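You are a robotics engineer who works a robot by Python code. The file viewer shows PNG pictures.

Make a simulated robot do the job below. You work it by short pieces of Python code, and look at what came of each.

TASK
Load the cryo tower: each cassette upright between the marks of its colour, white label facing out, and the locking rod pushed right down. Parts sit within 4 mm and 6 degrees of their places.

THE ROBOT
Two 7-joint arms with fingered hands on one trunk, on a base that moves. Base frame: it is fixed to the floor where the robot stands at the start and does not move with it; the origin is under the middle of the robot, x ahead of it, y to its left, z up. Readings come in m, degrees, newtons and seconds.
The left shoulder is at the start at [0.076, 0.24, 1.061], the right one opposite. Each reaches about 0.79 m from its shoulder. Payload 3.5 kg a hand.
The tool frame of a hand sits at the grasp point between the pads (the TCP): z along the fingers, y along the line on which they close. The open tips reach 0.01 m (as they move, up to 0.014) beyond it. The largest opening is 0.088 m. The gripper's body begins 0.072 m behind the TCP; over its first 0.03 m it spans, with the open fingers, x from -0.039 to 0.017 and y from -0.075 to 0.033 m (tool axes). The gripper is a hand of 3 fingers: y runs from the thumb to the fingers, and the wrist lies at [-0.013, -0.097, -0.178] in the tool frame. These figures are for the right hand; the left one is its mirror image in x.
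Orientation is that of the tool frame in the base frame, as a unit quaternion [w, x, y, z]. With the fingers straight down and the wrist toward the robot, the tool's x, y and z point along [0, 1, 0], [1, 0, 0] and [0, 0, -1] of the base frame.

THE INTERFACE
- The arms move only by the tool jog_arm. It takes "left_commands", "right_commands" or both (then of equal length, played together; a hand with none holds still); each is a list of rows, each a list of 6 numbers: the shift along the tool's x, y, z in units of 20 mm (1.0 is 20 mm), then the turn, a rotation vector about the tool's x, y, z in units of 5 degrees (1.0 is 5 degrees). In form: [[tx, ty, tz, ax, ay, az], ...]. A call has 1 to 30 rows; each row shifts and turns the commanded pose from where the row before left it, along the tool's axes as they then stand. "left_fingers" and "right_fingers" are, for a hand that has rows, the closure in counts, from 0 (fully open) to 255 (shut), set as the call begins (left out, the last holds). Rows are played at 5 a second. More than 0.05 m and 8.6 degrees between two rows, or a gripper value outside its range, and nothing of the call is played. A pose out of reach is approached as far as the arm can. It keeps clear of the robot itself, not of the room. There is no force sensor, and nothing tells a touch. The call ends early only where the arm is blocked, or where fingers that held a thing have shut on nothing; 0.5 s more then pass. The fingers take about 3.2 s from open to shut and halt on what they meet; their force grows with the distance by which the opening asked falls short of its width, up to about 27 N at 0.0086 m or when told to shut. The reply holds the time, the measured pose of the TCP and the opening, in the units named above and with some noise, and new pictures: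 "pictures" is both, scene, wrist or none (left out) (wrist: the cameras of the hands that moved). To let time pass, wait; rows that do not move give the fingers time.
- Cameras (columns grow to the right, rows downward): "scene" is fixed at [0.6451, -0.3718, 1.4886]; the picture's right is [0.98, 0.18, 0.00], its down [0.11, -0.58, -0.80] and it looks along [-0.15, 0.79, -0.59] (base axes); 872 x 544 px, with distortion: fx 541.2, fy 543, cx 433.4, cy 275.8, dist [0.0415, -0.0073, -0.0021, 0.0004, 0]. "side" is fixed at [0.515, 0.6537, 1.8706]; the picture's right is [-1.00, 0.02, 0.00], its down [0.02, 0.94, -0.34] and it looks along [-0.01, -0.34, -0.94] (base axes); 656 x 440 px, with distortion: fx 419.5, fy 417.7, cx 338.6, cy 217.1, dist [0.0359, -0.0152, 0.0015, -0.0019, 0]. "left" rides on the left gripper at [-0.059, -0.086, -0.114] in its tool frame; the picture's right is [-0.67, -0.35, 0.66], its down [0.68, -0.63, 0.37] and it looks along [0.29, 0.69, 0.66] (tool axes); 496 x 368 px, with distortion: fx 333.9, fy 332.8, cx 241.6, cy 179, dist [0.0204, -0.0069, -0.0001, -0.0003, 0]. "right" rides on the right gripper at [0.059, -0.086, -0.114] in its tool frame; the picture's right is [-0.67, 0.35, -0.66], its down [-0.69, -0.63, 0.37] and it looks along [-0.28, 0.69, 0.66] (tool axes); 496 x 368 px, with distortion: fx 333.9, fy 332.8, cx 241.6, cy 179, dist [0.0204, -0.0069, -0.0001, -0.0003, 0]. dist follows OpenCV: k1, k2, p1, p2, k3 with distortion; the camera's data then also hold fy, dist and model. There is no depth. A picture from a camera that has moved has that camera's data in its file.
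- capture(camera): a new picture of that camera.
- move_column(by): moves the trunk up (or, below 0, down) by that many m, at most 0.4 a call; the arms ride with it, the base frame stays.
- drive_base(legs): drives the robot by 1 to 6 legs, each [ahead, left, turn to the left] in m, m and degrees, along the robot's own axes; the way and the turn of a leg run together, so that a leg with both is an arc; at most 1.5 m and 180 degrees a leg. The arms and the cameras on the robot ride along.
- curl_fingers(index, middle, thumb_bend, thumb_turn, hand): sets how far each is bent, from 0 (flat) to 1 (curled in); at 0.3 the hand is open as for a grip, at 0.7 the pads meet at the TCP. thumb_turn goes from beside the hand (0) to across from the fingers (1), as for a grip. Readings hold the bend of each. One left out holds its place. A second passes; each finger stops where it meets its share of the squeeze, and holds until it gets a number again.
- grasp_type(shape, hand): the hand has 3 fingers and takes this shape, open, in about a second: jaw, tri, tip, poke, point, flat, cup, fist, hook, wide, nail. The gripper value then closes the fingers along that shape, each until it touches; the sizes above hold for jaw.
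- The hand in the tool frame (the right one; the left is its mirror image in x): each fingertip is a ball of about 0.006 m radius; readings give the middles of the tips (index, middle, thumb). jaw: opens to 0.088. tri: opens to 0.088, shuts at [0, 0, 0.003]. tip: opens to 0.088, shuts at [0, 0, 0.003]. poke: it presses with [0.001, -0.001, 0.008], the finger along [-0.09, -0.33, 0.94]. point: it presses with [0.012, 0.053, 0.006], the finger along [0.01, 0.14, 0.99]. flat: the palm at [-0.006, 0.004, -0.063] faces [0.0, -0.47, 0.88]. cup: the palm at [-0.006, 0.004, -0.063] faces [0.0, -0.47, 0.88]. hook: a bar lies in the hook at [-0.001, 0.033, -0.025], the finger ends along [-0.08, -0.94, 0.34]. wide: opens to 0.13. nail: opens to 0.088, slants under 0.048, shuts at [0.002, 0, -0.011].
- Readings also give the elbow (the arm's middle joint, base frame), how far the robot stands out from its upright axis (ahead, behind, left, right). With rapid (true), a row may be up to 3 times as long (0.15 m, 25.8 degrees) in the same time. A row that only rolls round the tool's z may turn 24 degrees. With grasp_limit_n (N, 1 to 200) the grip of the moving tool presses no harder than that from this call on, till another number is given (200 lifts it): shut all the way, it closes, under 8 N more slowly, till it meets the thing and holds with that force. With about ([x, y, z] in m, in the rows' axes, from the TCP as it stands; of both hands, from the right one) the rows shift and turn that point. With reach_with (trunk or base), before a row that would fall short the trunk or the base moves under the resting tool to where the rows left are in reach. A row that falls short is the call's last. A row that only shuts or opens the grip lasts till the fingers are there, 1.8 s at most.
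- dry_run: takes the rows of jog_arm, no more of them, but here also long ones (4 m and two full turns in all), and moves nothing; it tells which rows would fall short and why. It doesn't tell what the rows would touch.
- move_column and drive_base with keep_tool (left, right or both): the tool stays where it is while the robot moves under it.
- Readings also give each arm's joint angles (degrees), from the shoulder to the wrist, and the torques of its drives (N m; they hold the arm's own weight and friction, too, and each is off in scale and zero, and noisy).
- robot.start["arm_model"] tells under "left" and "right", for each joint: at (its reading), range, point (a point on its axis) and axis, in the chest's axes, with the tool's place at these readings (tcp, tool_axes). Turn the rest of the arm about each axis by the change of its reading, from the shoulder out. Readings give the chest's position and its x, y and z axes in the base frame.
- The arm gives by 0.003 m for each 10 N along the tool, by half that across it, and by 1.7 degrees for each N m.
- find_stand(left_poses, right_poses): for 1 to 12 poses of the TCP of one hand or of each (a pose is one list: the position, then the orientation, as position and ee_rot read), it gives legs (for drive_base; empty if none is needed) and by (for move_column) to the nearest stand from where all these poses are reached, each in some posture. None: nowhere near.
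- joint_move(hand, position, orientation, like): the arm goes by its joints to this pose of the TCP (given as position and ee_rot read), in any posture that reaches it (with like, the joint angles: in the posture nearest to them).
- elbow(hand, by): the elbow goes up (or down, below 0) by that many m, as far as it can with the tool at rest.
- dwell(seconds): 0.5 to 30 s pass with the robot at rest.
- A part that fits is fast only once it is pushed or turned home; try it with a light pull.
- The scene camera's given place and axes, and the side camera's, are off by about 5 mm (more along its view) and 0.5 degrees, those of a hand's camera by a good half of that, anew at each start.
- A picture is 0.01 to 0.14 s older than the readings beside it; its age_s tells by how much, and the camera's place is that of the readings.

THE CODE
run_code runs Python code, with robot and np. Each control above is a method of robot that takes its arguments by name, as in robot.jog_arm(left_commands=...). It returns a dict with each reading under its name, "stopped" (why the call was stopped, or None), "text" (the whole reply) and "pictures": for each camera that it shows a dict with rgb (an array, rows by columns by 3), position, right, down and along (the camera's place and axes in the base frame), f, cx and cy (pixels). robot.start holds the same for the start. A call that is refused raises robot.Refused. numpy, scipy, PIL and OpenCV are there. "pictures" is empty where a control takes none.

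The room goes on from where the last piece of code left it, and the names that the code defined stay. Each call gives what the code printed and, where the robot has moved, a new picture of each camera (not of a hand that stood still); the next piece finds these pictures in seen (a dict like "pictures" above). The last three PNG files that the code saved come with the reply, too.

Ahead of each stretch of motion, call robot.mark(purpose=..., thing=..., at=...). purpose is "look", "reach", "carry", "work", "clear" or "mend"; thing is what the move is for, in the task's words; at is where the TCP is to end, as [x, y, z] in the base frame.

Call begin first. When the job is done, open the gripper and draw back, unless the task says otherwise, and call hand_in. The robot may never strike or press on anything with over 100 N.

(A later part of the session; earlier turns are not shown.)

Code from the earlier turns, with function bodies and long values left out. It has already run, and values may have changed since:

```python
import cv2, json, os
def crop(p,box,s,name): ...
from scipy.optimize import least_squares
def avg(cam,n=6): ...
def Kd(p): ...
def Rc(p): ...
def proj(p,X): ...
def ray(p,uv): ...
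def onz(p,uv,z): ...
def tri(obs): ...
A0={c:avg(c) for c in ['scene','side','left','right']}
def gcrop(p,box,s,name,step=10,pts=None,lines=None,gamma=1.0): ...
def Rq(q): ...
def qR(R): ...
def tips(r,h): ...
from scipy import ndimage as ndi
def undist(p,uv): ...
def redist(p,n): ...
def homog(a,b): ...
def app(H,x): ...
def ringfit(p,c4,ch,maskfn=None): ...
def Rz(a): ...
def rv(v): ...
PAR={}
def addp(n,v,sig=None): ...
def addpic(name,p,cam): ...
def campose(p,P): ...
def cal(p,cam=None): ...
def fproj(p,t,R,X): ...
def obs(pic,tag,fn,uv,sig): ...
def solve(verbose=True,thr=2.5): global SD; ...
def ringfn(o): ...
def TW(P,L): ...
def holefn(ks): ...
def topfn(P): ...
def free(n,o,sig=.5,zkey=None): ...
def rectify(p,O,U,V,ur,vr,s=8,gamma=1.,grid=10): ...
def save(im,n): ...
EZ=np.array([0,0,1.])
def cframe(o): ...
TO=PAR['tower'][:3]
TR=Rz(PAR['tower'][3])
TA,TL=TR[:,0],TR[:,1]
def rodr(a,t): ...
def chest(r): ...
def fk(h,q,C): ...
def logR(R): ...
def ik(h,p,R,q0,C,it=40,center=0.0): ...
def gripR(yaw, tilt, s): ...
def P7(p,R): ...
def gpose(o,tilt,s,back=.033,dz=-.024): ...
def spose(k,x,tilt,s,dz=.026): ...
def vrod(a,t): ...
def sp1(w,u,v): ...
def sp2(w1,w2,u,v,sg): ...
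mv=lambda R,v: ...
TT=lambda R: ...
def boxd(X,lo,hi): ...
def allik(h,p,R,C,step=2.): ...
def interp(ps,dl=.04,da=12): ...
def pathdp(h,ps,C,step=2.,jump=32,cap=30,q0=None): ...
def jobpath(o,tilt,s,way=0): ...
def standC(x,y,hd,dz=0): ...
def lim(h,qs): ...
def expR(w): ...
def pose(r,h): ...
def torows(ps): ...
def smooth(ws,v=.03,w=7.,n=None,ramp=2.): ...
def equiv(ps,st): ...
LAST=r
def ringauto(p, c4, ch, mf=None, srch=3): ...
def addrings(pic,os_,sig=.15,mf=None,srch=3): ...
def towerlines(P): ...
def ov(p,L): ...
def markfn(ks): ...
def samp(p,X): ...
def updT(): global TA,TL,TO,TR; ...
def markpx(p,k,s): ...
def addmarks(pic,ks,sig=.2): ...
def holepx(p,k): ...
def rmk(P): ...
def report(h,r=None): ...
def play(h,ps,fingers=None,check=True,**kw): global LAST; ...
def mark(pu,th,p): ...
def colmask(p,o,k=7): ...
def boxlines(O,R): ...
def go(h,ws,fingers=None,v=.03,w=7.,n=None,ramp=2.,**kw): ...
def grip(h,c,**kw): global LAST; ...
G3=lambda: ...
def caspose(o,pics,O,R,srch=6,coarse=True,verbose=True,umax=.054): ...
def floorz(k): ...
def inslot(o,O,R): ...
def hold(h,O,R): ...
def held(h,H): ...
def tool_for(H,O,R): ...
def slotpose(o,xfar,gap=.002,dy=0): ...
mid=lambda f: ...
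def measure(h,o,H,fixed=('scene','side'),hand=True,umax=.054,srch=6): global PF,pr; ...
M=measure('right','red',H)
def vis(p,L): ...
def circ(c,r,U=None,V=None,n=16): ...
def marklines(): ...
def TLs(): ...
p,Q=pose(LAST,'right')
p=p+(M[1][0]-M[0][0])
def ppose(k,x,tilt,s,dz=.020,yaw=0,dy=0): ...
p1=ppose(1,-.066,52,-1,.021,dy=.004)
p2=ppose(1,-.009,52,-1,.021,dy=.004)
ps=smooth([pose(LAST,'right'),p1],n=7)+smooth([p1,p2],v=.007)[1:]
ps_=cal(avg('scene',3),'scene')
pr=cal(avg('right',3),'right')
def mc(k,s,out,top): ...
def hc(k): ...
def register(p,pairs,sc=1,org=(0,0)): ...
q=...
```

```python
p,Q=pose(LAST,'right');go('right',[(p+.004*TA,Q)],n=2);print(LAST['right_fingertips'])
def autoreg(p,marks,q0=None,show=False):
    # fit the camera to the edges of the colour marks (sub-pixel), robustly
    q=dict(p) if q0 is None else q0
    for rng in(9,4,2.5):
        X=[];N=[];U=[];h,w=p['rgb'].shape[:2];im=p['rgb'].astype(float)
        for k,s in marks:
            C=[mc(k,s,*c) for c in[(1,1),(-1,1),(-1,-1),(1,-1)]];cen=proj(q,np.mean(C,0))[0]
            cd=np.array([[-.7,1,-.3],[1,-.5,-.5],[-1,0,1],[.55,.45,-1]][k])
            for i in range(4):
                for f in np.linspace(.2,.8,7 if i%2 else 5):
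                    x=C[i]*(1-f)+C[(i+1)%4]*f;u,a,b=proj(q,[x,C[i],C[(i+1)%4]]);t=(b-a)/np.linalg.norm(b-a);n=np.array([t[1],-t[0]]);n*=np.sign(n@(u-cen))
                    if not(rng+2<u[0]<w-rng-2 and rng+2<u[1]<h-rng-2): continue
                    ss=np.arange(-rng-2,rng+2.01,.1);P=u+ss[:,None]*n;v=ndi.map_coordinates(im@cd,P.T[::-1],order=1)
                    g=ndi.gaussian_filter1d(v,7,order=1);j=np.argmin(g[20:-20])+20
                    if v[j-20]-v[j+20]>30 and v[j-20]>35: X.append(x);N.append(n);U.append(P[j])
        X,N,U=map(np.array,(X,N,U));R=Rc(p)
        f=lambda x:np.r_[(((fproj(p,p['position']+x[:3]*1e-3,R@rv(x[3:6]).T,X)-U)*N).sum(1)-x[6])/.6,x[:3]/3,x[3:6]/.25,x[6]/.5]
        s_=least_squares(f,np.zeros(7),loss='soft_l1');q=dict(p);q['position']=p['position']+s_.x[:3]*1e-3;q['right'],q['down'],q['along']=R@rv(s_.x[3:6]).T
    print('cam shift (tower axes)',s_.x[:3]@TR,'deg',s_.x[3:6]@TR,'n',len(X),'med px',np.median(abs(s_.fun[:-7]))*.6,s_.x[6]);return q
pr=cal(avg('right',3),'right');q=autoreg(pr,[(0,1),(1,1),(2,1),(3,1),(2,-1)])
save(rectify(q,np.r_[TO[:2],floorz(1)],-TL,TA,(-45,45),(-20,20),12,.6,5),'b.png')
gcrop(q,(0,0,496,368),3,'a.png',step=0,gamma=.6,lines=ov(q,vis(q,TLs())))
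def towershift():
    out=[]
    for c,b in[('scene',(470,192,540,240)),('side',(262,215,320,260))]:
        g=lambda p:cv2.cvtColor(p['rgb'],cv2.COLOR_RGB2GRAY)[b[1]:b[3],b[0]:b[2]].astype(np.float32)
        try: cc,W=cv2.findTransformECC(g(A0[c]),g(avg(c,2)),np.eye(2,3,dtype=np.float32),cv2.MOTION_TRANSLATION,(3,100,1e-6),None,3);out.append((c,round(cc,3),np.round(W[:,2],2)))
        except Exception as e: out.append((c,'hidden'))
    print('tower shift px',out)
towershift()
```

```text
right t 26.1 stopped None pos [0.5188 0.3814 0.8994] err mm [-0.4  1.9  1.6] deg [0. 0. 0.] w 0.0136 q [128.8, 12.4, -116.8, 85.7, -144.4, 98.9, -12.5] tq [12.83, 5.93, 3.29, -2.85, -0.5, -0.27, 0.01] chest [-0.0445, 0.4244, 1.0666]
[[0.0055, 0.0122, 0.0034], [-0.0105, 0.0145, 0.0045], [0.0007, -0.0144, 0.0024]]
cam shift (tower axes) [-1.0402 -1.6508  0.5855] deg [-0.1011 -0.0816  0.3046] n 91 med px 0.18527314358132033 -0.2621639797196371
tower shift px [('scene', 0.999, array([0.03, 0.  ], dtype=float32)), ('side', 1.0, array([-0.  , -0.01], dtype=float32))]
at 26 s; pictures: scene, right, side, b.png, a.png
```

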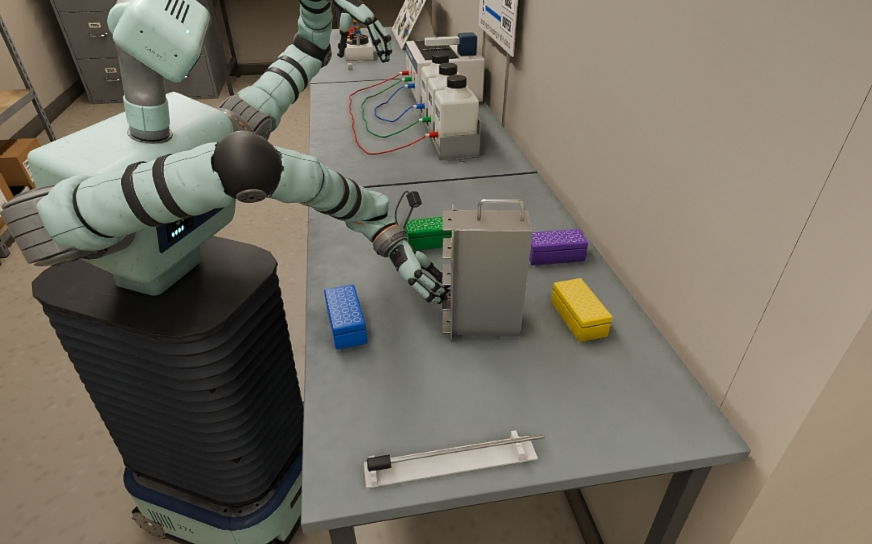

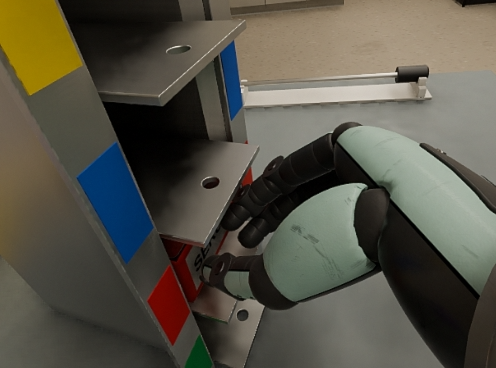

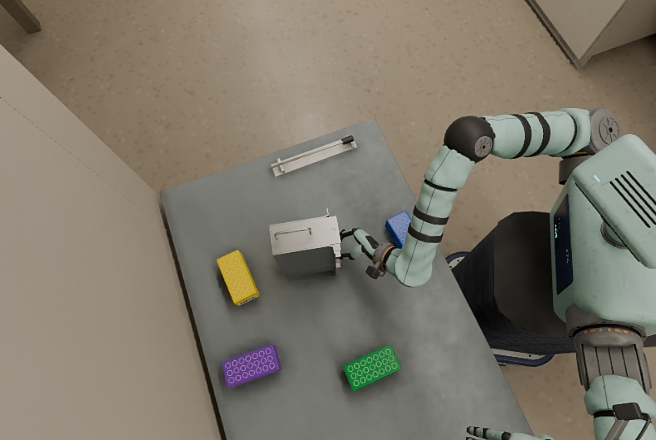

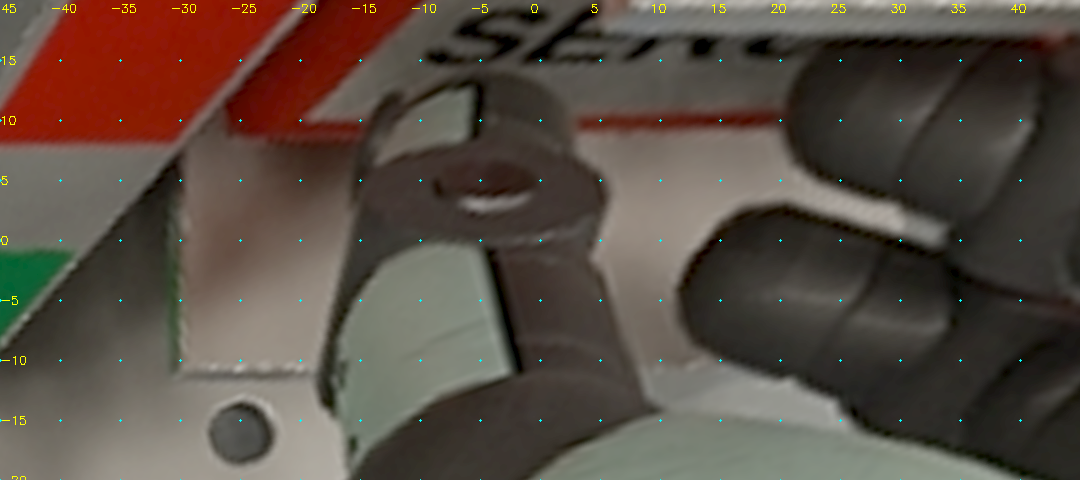

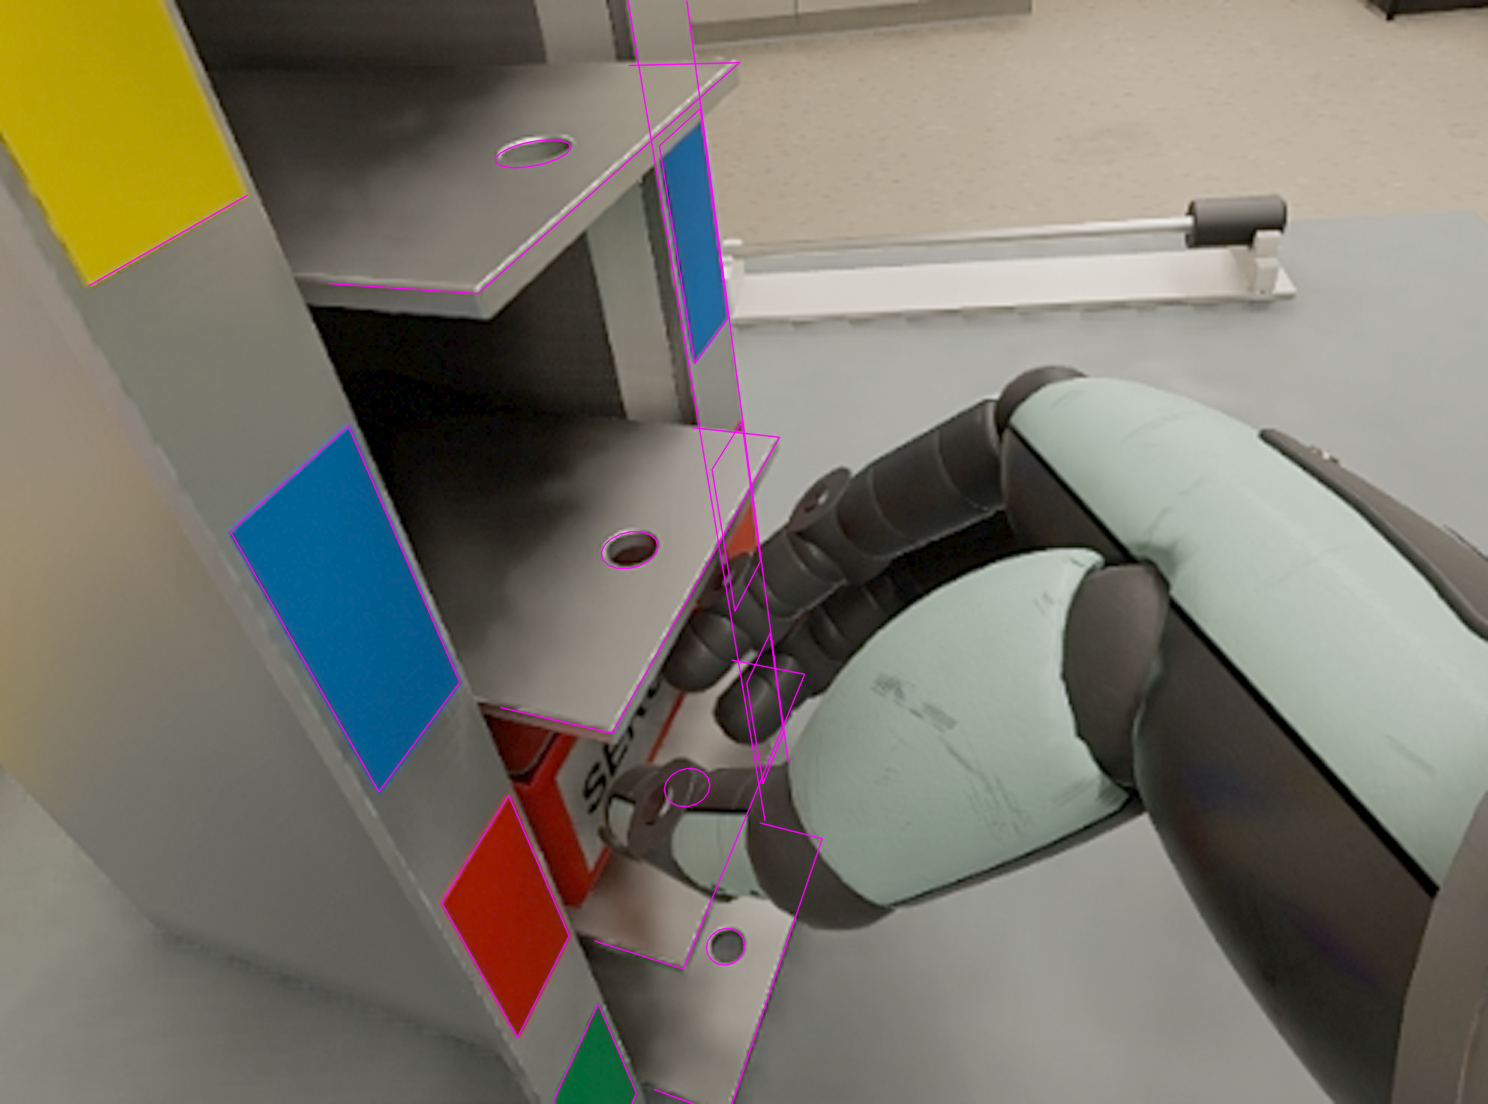

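```python
gp,gR=gpose('blue',18,-1,.028,-.020);p0,Q0=pose(LAST,'right');p0=p0+TR@[-.0005,-.0015,0]
mid=lambda f:expR(f*logR(gR@Q0.T))@Q0
ws=[(p0,Q0),(p0-.04*TA+.004*EZ,mid(.03)),(gp+[.012,.002,.062],mid(.93)),(gp+[0,0,.035],gR),(gp,gR)]
ps=smooth(ws,v=[.018,.025,.016,.014])
Hn=(gR.T@(cframe('blue')[0]-gp),gR.T@Rz(PAR['blue'][2]))
test=ps[::2]+[(gp,gR),(gp+[0,0,.06],gR),tool_for(Hn,*slotpose('blue',-.03)),tool_for(Hn,*slotpose('blue',.07)),ppose(2,-.066,52,-1),ppose(2,-.004,52,-1)]
d=robot.dry_run(right_commands=torows(test))['text'];print(d,len(ps))
assert d.startswith('every')
mark('reach','blue cassette',gp)
play('right',ps,fingers=40)
pr=cal(avg('right',3),'right');O0,R0=cframe('blue')[0],Rz(PAR['blue'][2]);O,R=caspose('blue',[pr],O0,R0,srch=8)
print((O-O0)@R0*1e3,np.degrees(logR(R0.T@R)),(tips(LAST,'right')-O)@R)
```

```text
every row is in reach
right fingertips at the last pose, as now bent (base frame): [[0.528, 0.366, 0.954], [0.52, 0.364, 0.942], [0.521, 0.392, 0.95]] 22
right t 30.7 stopped None pos [0.3262 0.3601 0.8481] err mm [ 0.2  0.3 -1.4] deg [-0.3  -0.15  0.12] w 0.0763 q [116.5, 14.8, -99.7, 78.5, -104.7, 130.7, 3.7] tq [13.46, 5.07, 5.01, -0.95, 0.16, 0.26, 0.05] chest [-0.0443, 0.4244, 1.0665]
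  fit right 20238 0.89
[-1.5638  3.9641 -0.2145] [-0.2553 -0.0233 -0.1561] [[-0.0198 -0.0469 -0.0237]
 [-0.0342 -0.0468 -0.0287]
 [-0.0258  0.0399 -0.0237]]
at 31 s; pictures: scene, right, side
```

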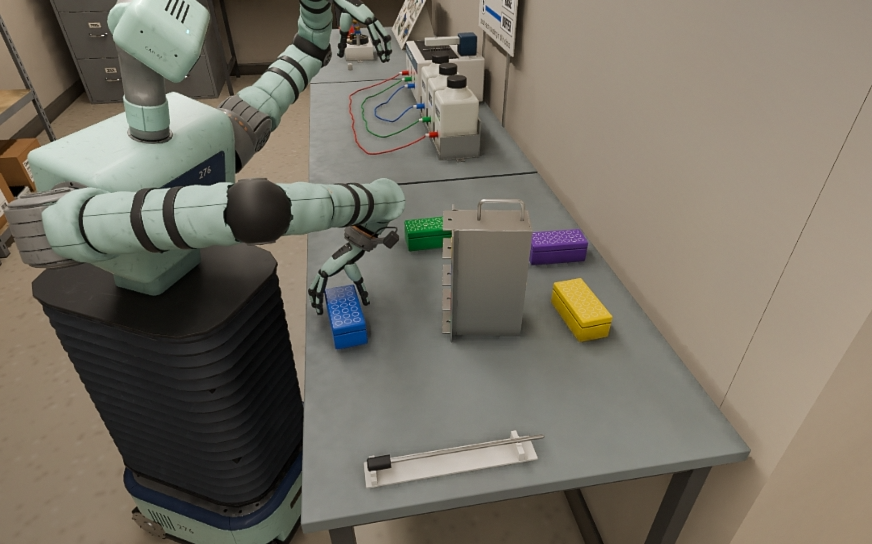

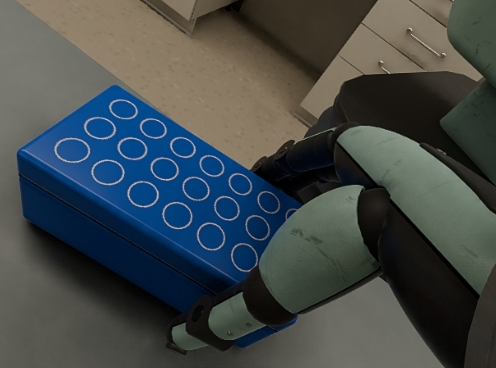

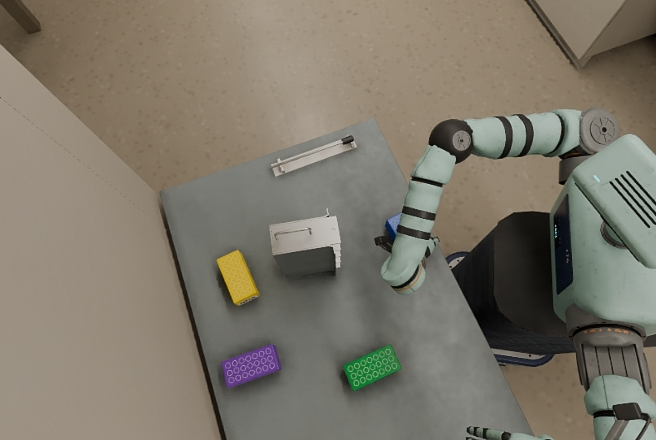

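```python
p0,Q0=pose(LAST,'right');sh=.0048*R[:,1]
play('right',[(p0,Q0),(p0+.7*sh,Q0)]+[(p0+sh,Q0)]*5,fingers=255);print(LAST['right_fingertips'])
assert .04<LAST['right_width']<.06
pr=cal(avg('right',3),'right');O,R=caspose('blue',[pr],O,R,srch=8);H0=hold('right',O,R);print(H0[0])
def droop(h,O,R,deg=2.8):
    p,Q=pose(LAST,h);D=R@rv([0,deg,0])@R.T;return hold(h,p+D@(O-p)-.0007*EZ,D@R)
H=droop('right',O,R)
pp,pR=tool_for(H,*slotpose('blue',-.024,.002,.001));p0,Q0=pose(LAST,'right');mid=lambda f:expR(f*logR(pR@Q0.T))@Q0
mark('carry','blue cassette',tool_for(H,*slotpose('blue',.07))[0])
go('right',[(p0+[.003,0,.04],mid(.08)),(pp-.025*TA,mid(.95)),(pp,pR)],v=[.016,.022,.014])
M=measure('right','blue',H)
```

```text
right t 32.4 stopped None pos [0.3315 0.3642 0.8482] err mm [1.  1.9 0.1] deg [0. 0. 0.] w 0.054 q [116.8, 13.9, -100.2, 76.6, -104.7, 131.0, 2.3] tq [13.68, 4.7, 4.79, -1.11, 0.16, 0.34, 0.08] chest [-0.0442, 0.4245, 1.0665]
[[0.005, 0.0308, 0.003], [-0.0089, 0.031, 0.0041], [-0.0008, -0.034, 0.0039]]
  fit right 20393 0.89
[ 0.0328 -0.0008 -0.0121]
right t 36.2 stopped None pos [0.4135 0.3563 0.9623] err mm [-1.  -3.1 -0. ] deg [ 0.01  0.44 -0.24] w 0.0508 q [138.4, 26.8, -105.1, 99.0, -121.8, 110.9, -46.0] tq [12.07, 6.22, 4.43, -2.4, -0.37, -0.01, 0.09] chest [-0.044, 0.4255, 1.0666]
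  fit right 16038 0.69
blue bottom: far end [-23.6  -0.5   4.9] label end [-143.5   -0.2    0.5] roll,pitch,yaw [ 0.53 -2.11 -0.15]
  fit scene 754 0.75  fit side 176 0.93
blue bottom: far end [-23.8  -2.4   6.1] label end [-143.7   -2.1    2. ] roll,pitch,yaw [ 0.92 -1.94 -0.11]
at 36 s; pictures: scene, right, side
```

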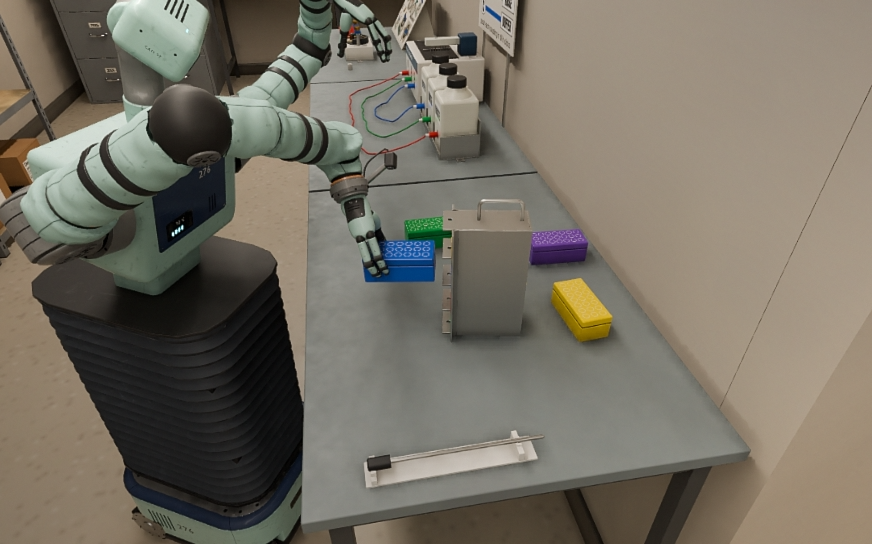

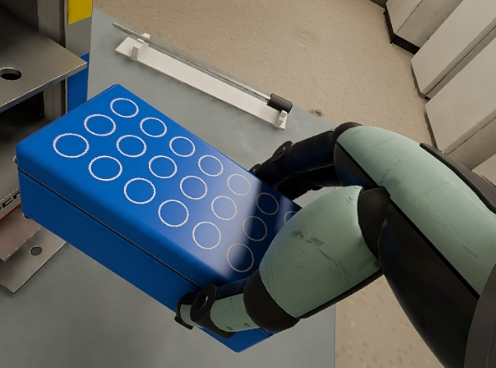

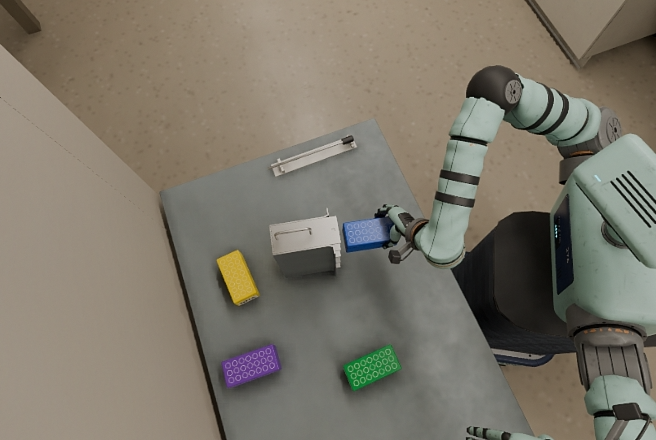

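```python
q=dict(pr);q['position']=pr['position']+(M[1][0]-M[0][0]);print((M[1][0]-M[0][0])@TR)
gcrop(q,(0,0,170,300),5,'b.png',gamma=.6,lines=ov(q,vis(q,TLs())))
```

```text
[-0.     -0.0022  0.0013]
at 36 s; pictures: b.png
```

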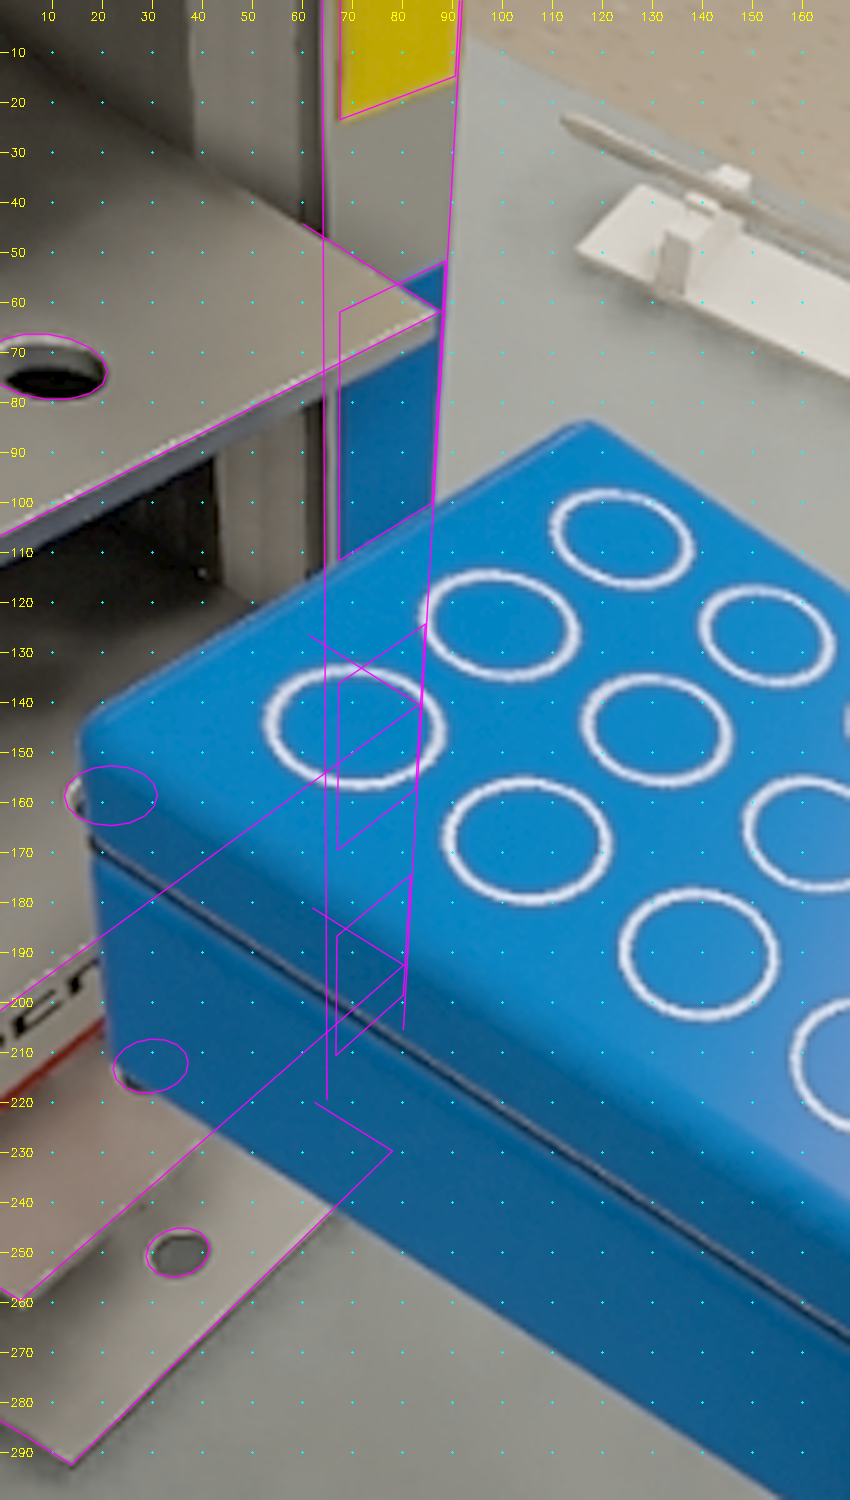

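```python
H=hold('right',M[1][0],M[0][1]@rv([.1,.05,0]));SP=lambda *a:tool_for(H,*slotpose('blue',*a))
go('right',[SP(-.018,.002),SP(-.008,.002),SP(.04,.0018),SP(.065,.0006)],v=[.003,.004,.009,.009],w=1.)
pr=cal(avg('right',3),'right');q=autoreg(pr,[(0,1),(1,1),(2,1),(3,1)])
sh=q['position']-pr['position'];D=Rc(q).T@Rc(pr);O,R=held('right',H);O=q['position']+D@(O-pr['position']);R=D@R;inslot('blue',O,R)
gcrop(q,(0,0,496,368),2,'a.png',step=0,gamma=.6,lines=ov(q,vis(q,TLs()+boxlines(O,R))));towershift()
```

```text
right t 39.6 stopped None pos [0.5023 0.3732 0.9607] err mm [0.7 0.7 0.8] deg [-0.05 -0.38 -0.07] w 0.0508 q [134.3, 16.3, -109.4, 70.5, -119.4, 107.6, -63.2] tq [14.2, 7.17, 3.64, -2.83, -0.36, -0.15, 0.12] chest [-0.0438, 0.4256, 1.0666]
cam shift (tower axes) [-0.4485 -3.0689 -0.9068] deg [-0.0962  0.0166 -0.1161] n 60 med px 0.12144026785647638 -0.7081952444135965
blue bottom: far end [65.3 -3.   1.2] label end [-54.7  -2.6   0.5] roll,pitch,yaw [-0.21 -0.36 -0.18]
tower shift px [('scene', 0.993, array([-0.04, -0.01], dtype=float32)), ('side', 0.999, array([-0.03,  0.01], dtype=float32))]
at 40 s; pictures: scene, right, side, a.png
```

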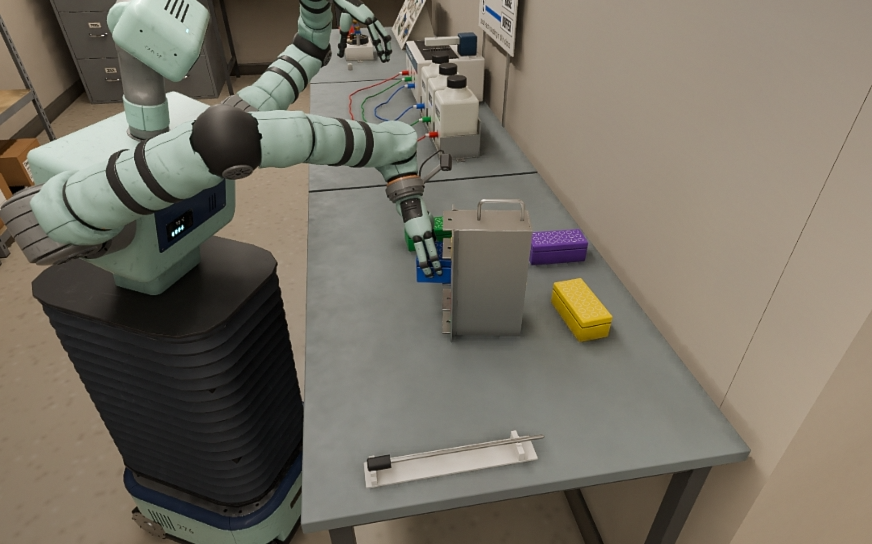

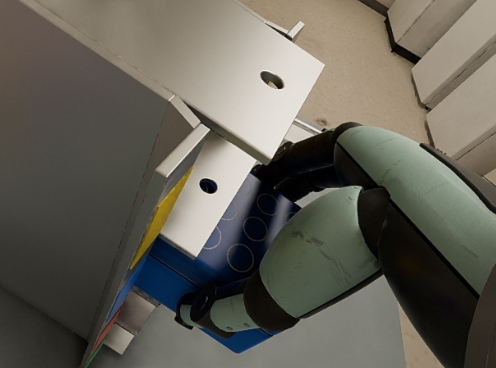

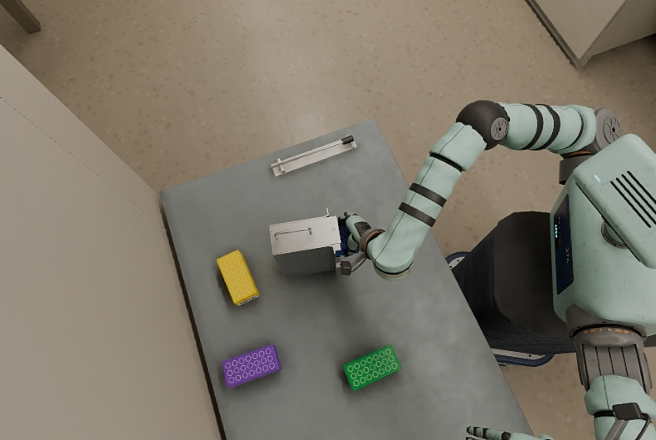

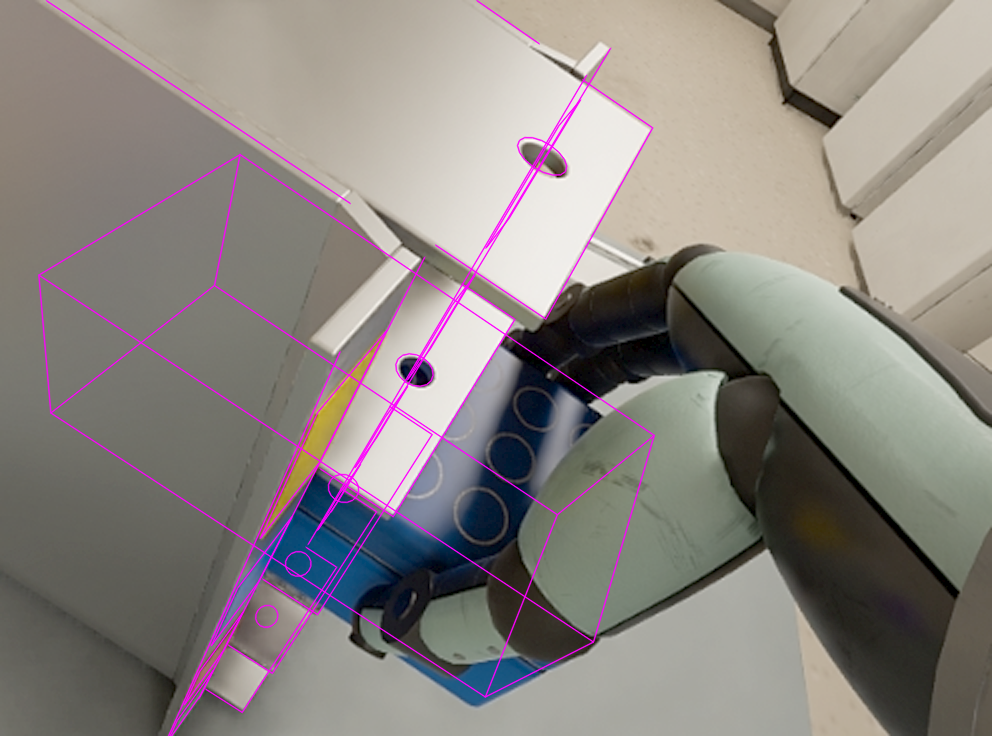

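```python
def truepose(h,p,q):
    D=Rc(q).T@Rc(p);t,Q=pose(LAST,h);return q['position']+D@(t-p['position']),D@Q
E=truepose('right',pr,q);print((E[0]-TO)@TR)
p0=ppose(2,-.076,34,-1,.028);p1=ppose(2,-.073,52,-1,.022,dy=.003);p2=ppose(2,-.0056,52,-1,.022,dy=.003)
ps1=smooth([E,p0],v=.016);ps2=smooth([p0,p1],n=7)+smooth([p1,p2],v=.007,ramp=3)[1:]
d=robot.dry_run(right_commands=torows(ps1+ps2[1:]))['text'];assert d.startswith('every'),d
mark('work','blue cassette',p2[0])
grip('right',48);play('right',ps1);play('right',ps2,fingers=210);print(LAST['right_fingertips'])
pr=cal(avg('right',3),'right');q=autoreg(pr,[(0,1),(1,1),(2,1),(3,1),(3,-1)]);E=truepose('right',pr,q);print((E[0]-TO)@TR)
save(rectify(q,np.r_[TO[:2],floorz(2)],-TL,TA,(-45,45),(-20,20),12,.6,5),'b.png')
gcrop(q,(0,0,496,368),2,'a.png',step=0,gamma=.6,lines=ov(q,vis(q,TLs())));towershift()
```

```text
[-0.0231 -0.0037 -0.0829]
right t 40.8 stopped None pos [0.5024 0.3731 0.9609] err mm [0.8 0.6 1. ] deg [ 0.07 -0.49 -0.05] w 0.0744 q [134.2, 16.3, -109.4, 70.5, -119.5, 107.4, -63.1] tq [13.85, 6.83, 3.57, -3.07, -0.26, -0.05, 0.06] chest [-0.0439, 0.4256, 1.0666]
[[0.0052, 0.0421, 0.0026], [-0.0093, 0.0416, 0.0044], [0.0001, -0.0431, 0.003]]
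right t 42.5 stopped None pos [0.4492 0.3697 0.9613] err mm [-0.1  4.1  0.2] deg [0.14 0.19 0.27] w 0.0744 q [136.5, 23.3, -106.5, 96.9, -131.0, 108.6, -33.8] tq [12.56, 6.36, 4.28, -2.36, -0.23, 0.02, 0.07] chest [-0.0445, 0.426, 1.068]
right t 46.8 stopped None pos [0.5177 0.3848 0.9548] err mm [-0.7  5.6 -0.3] deg [0.49 0.14 0.53] w 0.0152 q [132.4, 17.1, -111.5, 87.9, -144.7, 102.8, -19.9] tq [12.65, 6.25, 3.75, -2.5, -0.41, -0.07, 0.11] chest [-0.0446, 0.4261, 1.068]
[[0.0046, 0.0124, 0.0045], [-0.0093, 0.0143, 0.0027], [-0.0003, -0.0149, 0.0027]]
cam shift (tower axes) [-1.6959 -1.5305  1.6943] deg [-0.2509 -0.1846  0.269 ] n 85 med px 0.18513410183989618 -0.22050249203108319
[-0.0063  0.0069 -0.0858]
tower shift px [('scene', 0.999, array([ 0.03, -0.  ], dtype=float32)), ('side', 1.0, array([-0.03,  0.02], dtype=float32))]
at 47 s; pictures: scene, right, side, b.png, a.png
```

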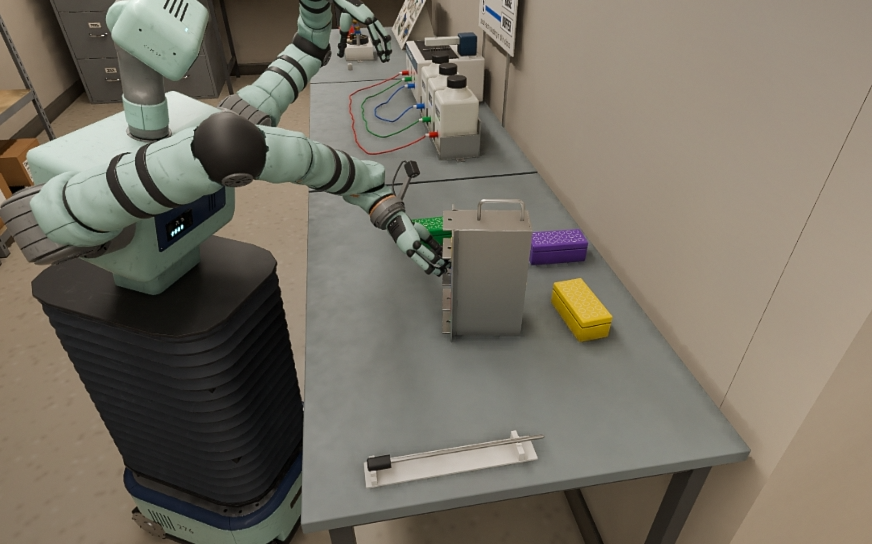

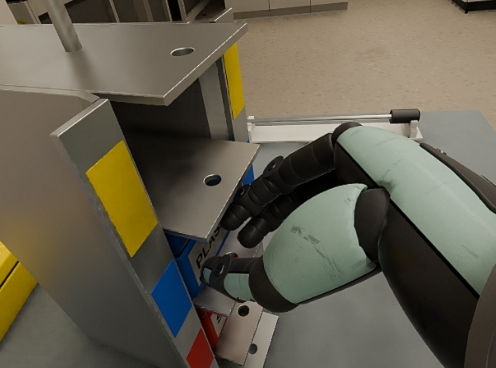

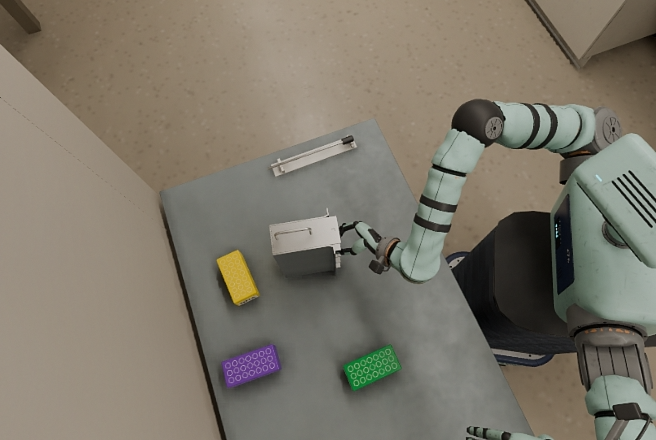

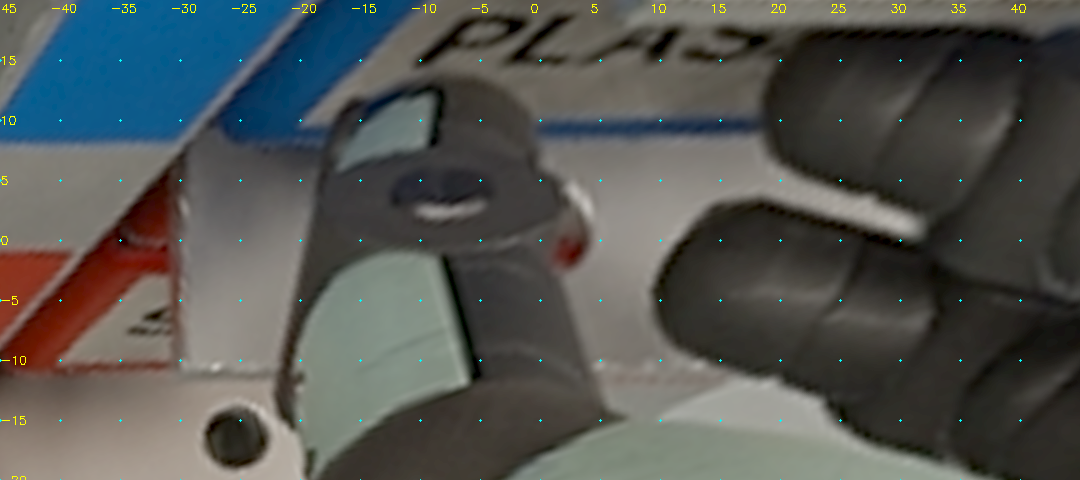

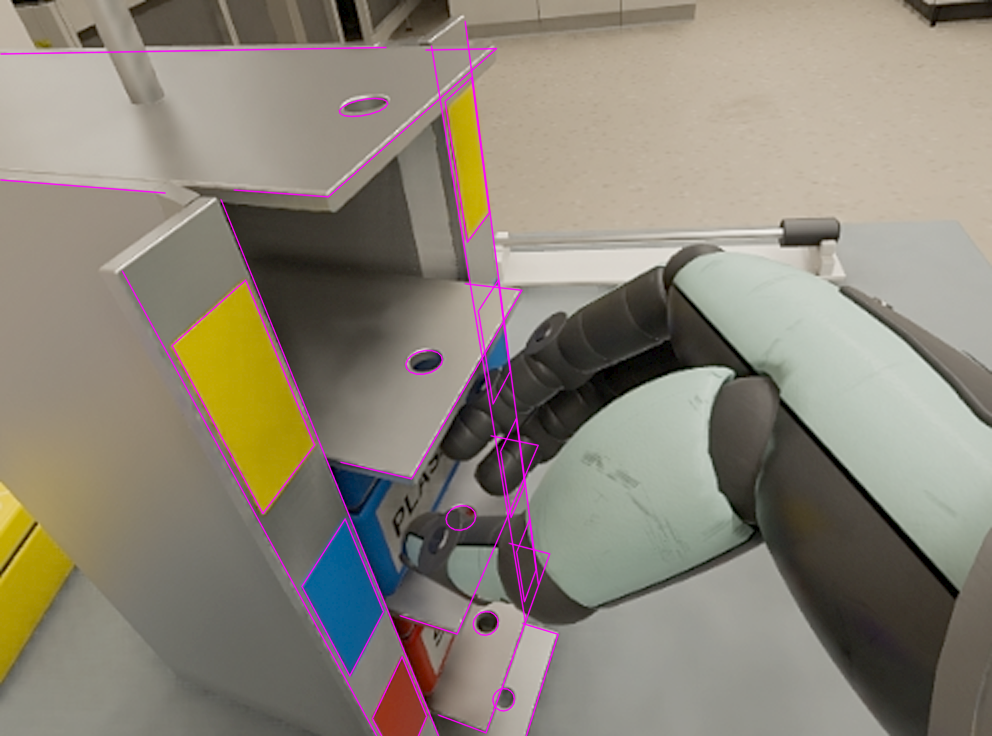

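```python
qr=autoreg(cal(avg('right',10),'right'),[(0,1),(1,1),(2,1),(3,1),(3,-1)]);QR_blue=qr
csi,csc,cr=cal('side0'),cal('scene0'),cal('right0')
kb=tri([(csc,(390.3,460.7)),(csi,(341.6,141.3)),(cr,(79.7,226.5))])[0];ke=tri([(csc,(367.5,464.3)),(csi,(352.2,137.5)),(cr,(71.5,248))])[0]
RYAW=np.degrees(np.arctan2(*(PAR['rodtip']-ke)[[1,0]]));RA,RL=Rz(RYAW)[:,0],Rz(RYAW)[:,1];KN=(kb+ke)/2;print(KN,RYAW,kb,ke,PAR['rodtip'],(PAR['rodtip']-KN)@RA)
for n in['rest_nl','rest_nr','rest_fl','rest_fr']: print(n,(np.r_[PAR[n],PAR['zrest']]-KN)@Rz(RYAW))
def axview(p,O,A,ur,vr,s=12,g=.6,grid=5):
    V=np.cross(A,O-p['position']);V/=np.linalg.norm(V);V*=np.sign(V[2]) if abs(V[2])>.1 else 1;return rectify(p,O,A,V,ur,vr,s,g,grid)
save(np.vstack([np.hstack([axview(p,KN,RA,(-35,35),(-32,18),9),axview(p,PAR['rodtip'],RA,(-45,15),(-32,18),9)]) for p in(qr,csc,cr)]),'a.png')
gcrop(qr,(375,100,430,145),20,'b.png',step=5,gamma=.8)
gcrop(csc,(355,448,405,492),20,'c.png',step=5,gamma=1.3)
```

```text
cam shift (tower axes) [-1.7029 -1.5074  1.6739] deg [-0.2631 -0.189   0.2664] n 85 med px 0.1912461754906288 -0.22208755167182134
[0.4832 0.046  0.8448] 21.323428742590405 [0.4975 0.0514 0.844 ] [0.4689 0.0405 0.8457] [0.7049 0.1327 0.8445] 0.23807267426798182
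rest_nl [-0.0215  0.0204 -0.0211]
rest_nr [-0.0214 -0.0195 -0.0211]
rest_fl [ 0.2233  0.02   -0.0211]
rest_fr [ 0.2231 -0.0198 -0.0211]
at 47 s; pictures: a.png, b.png, c.png
```

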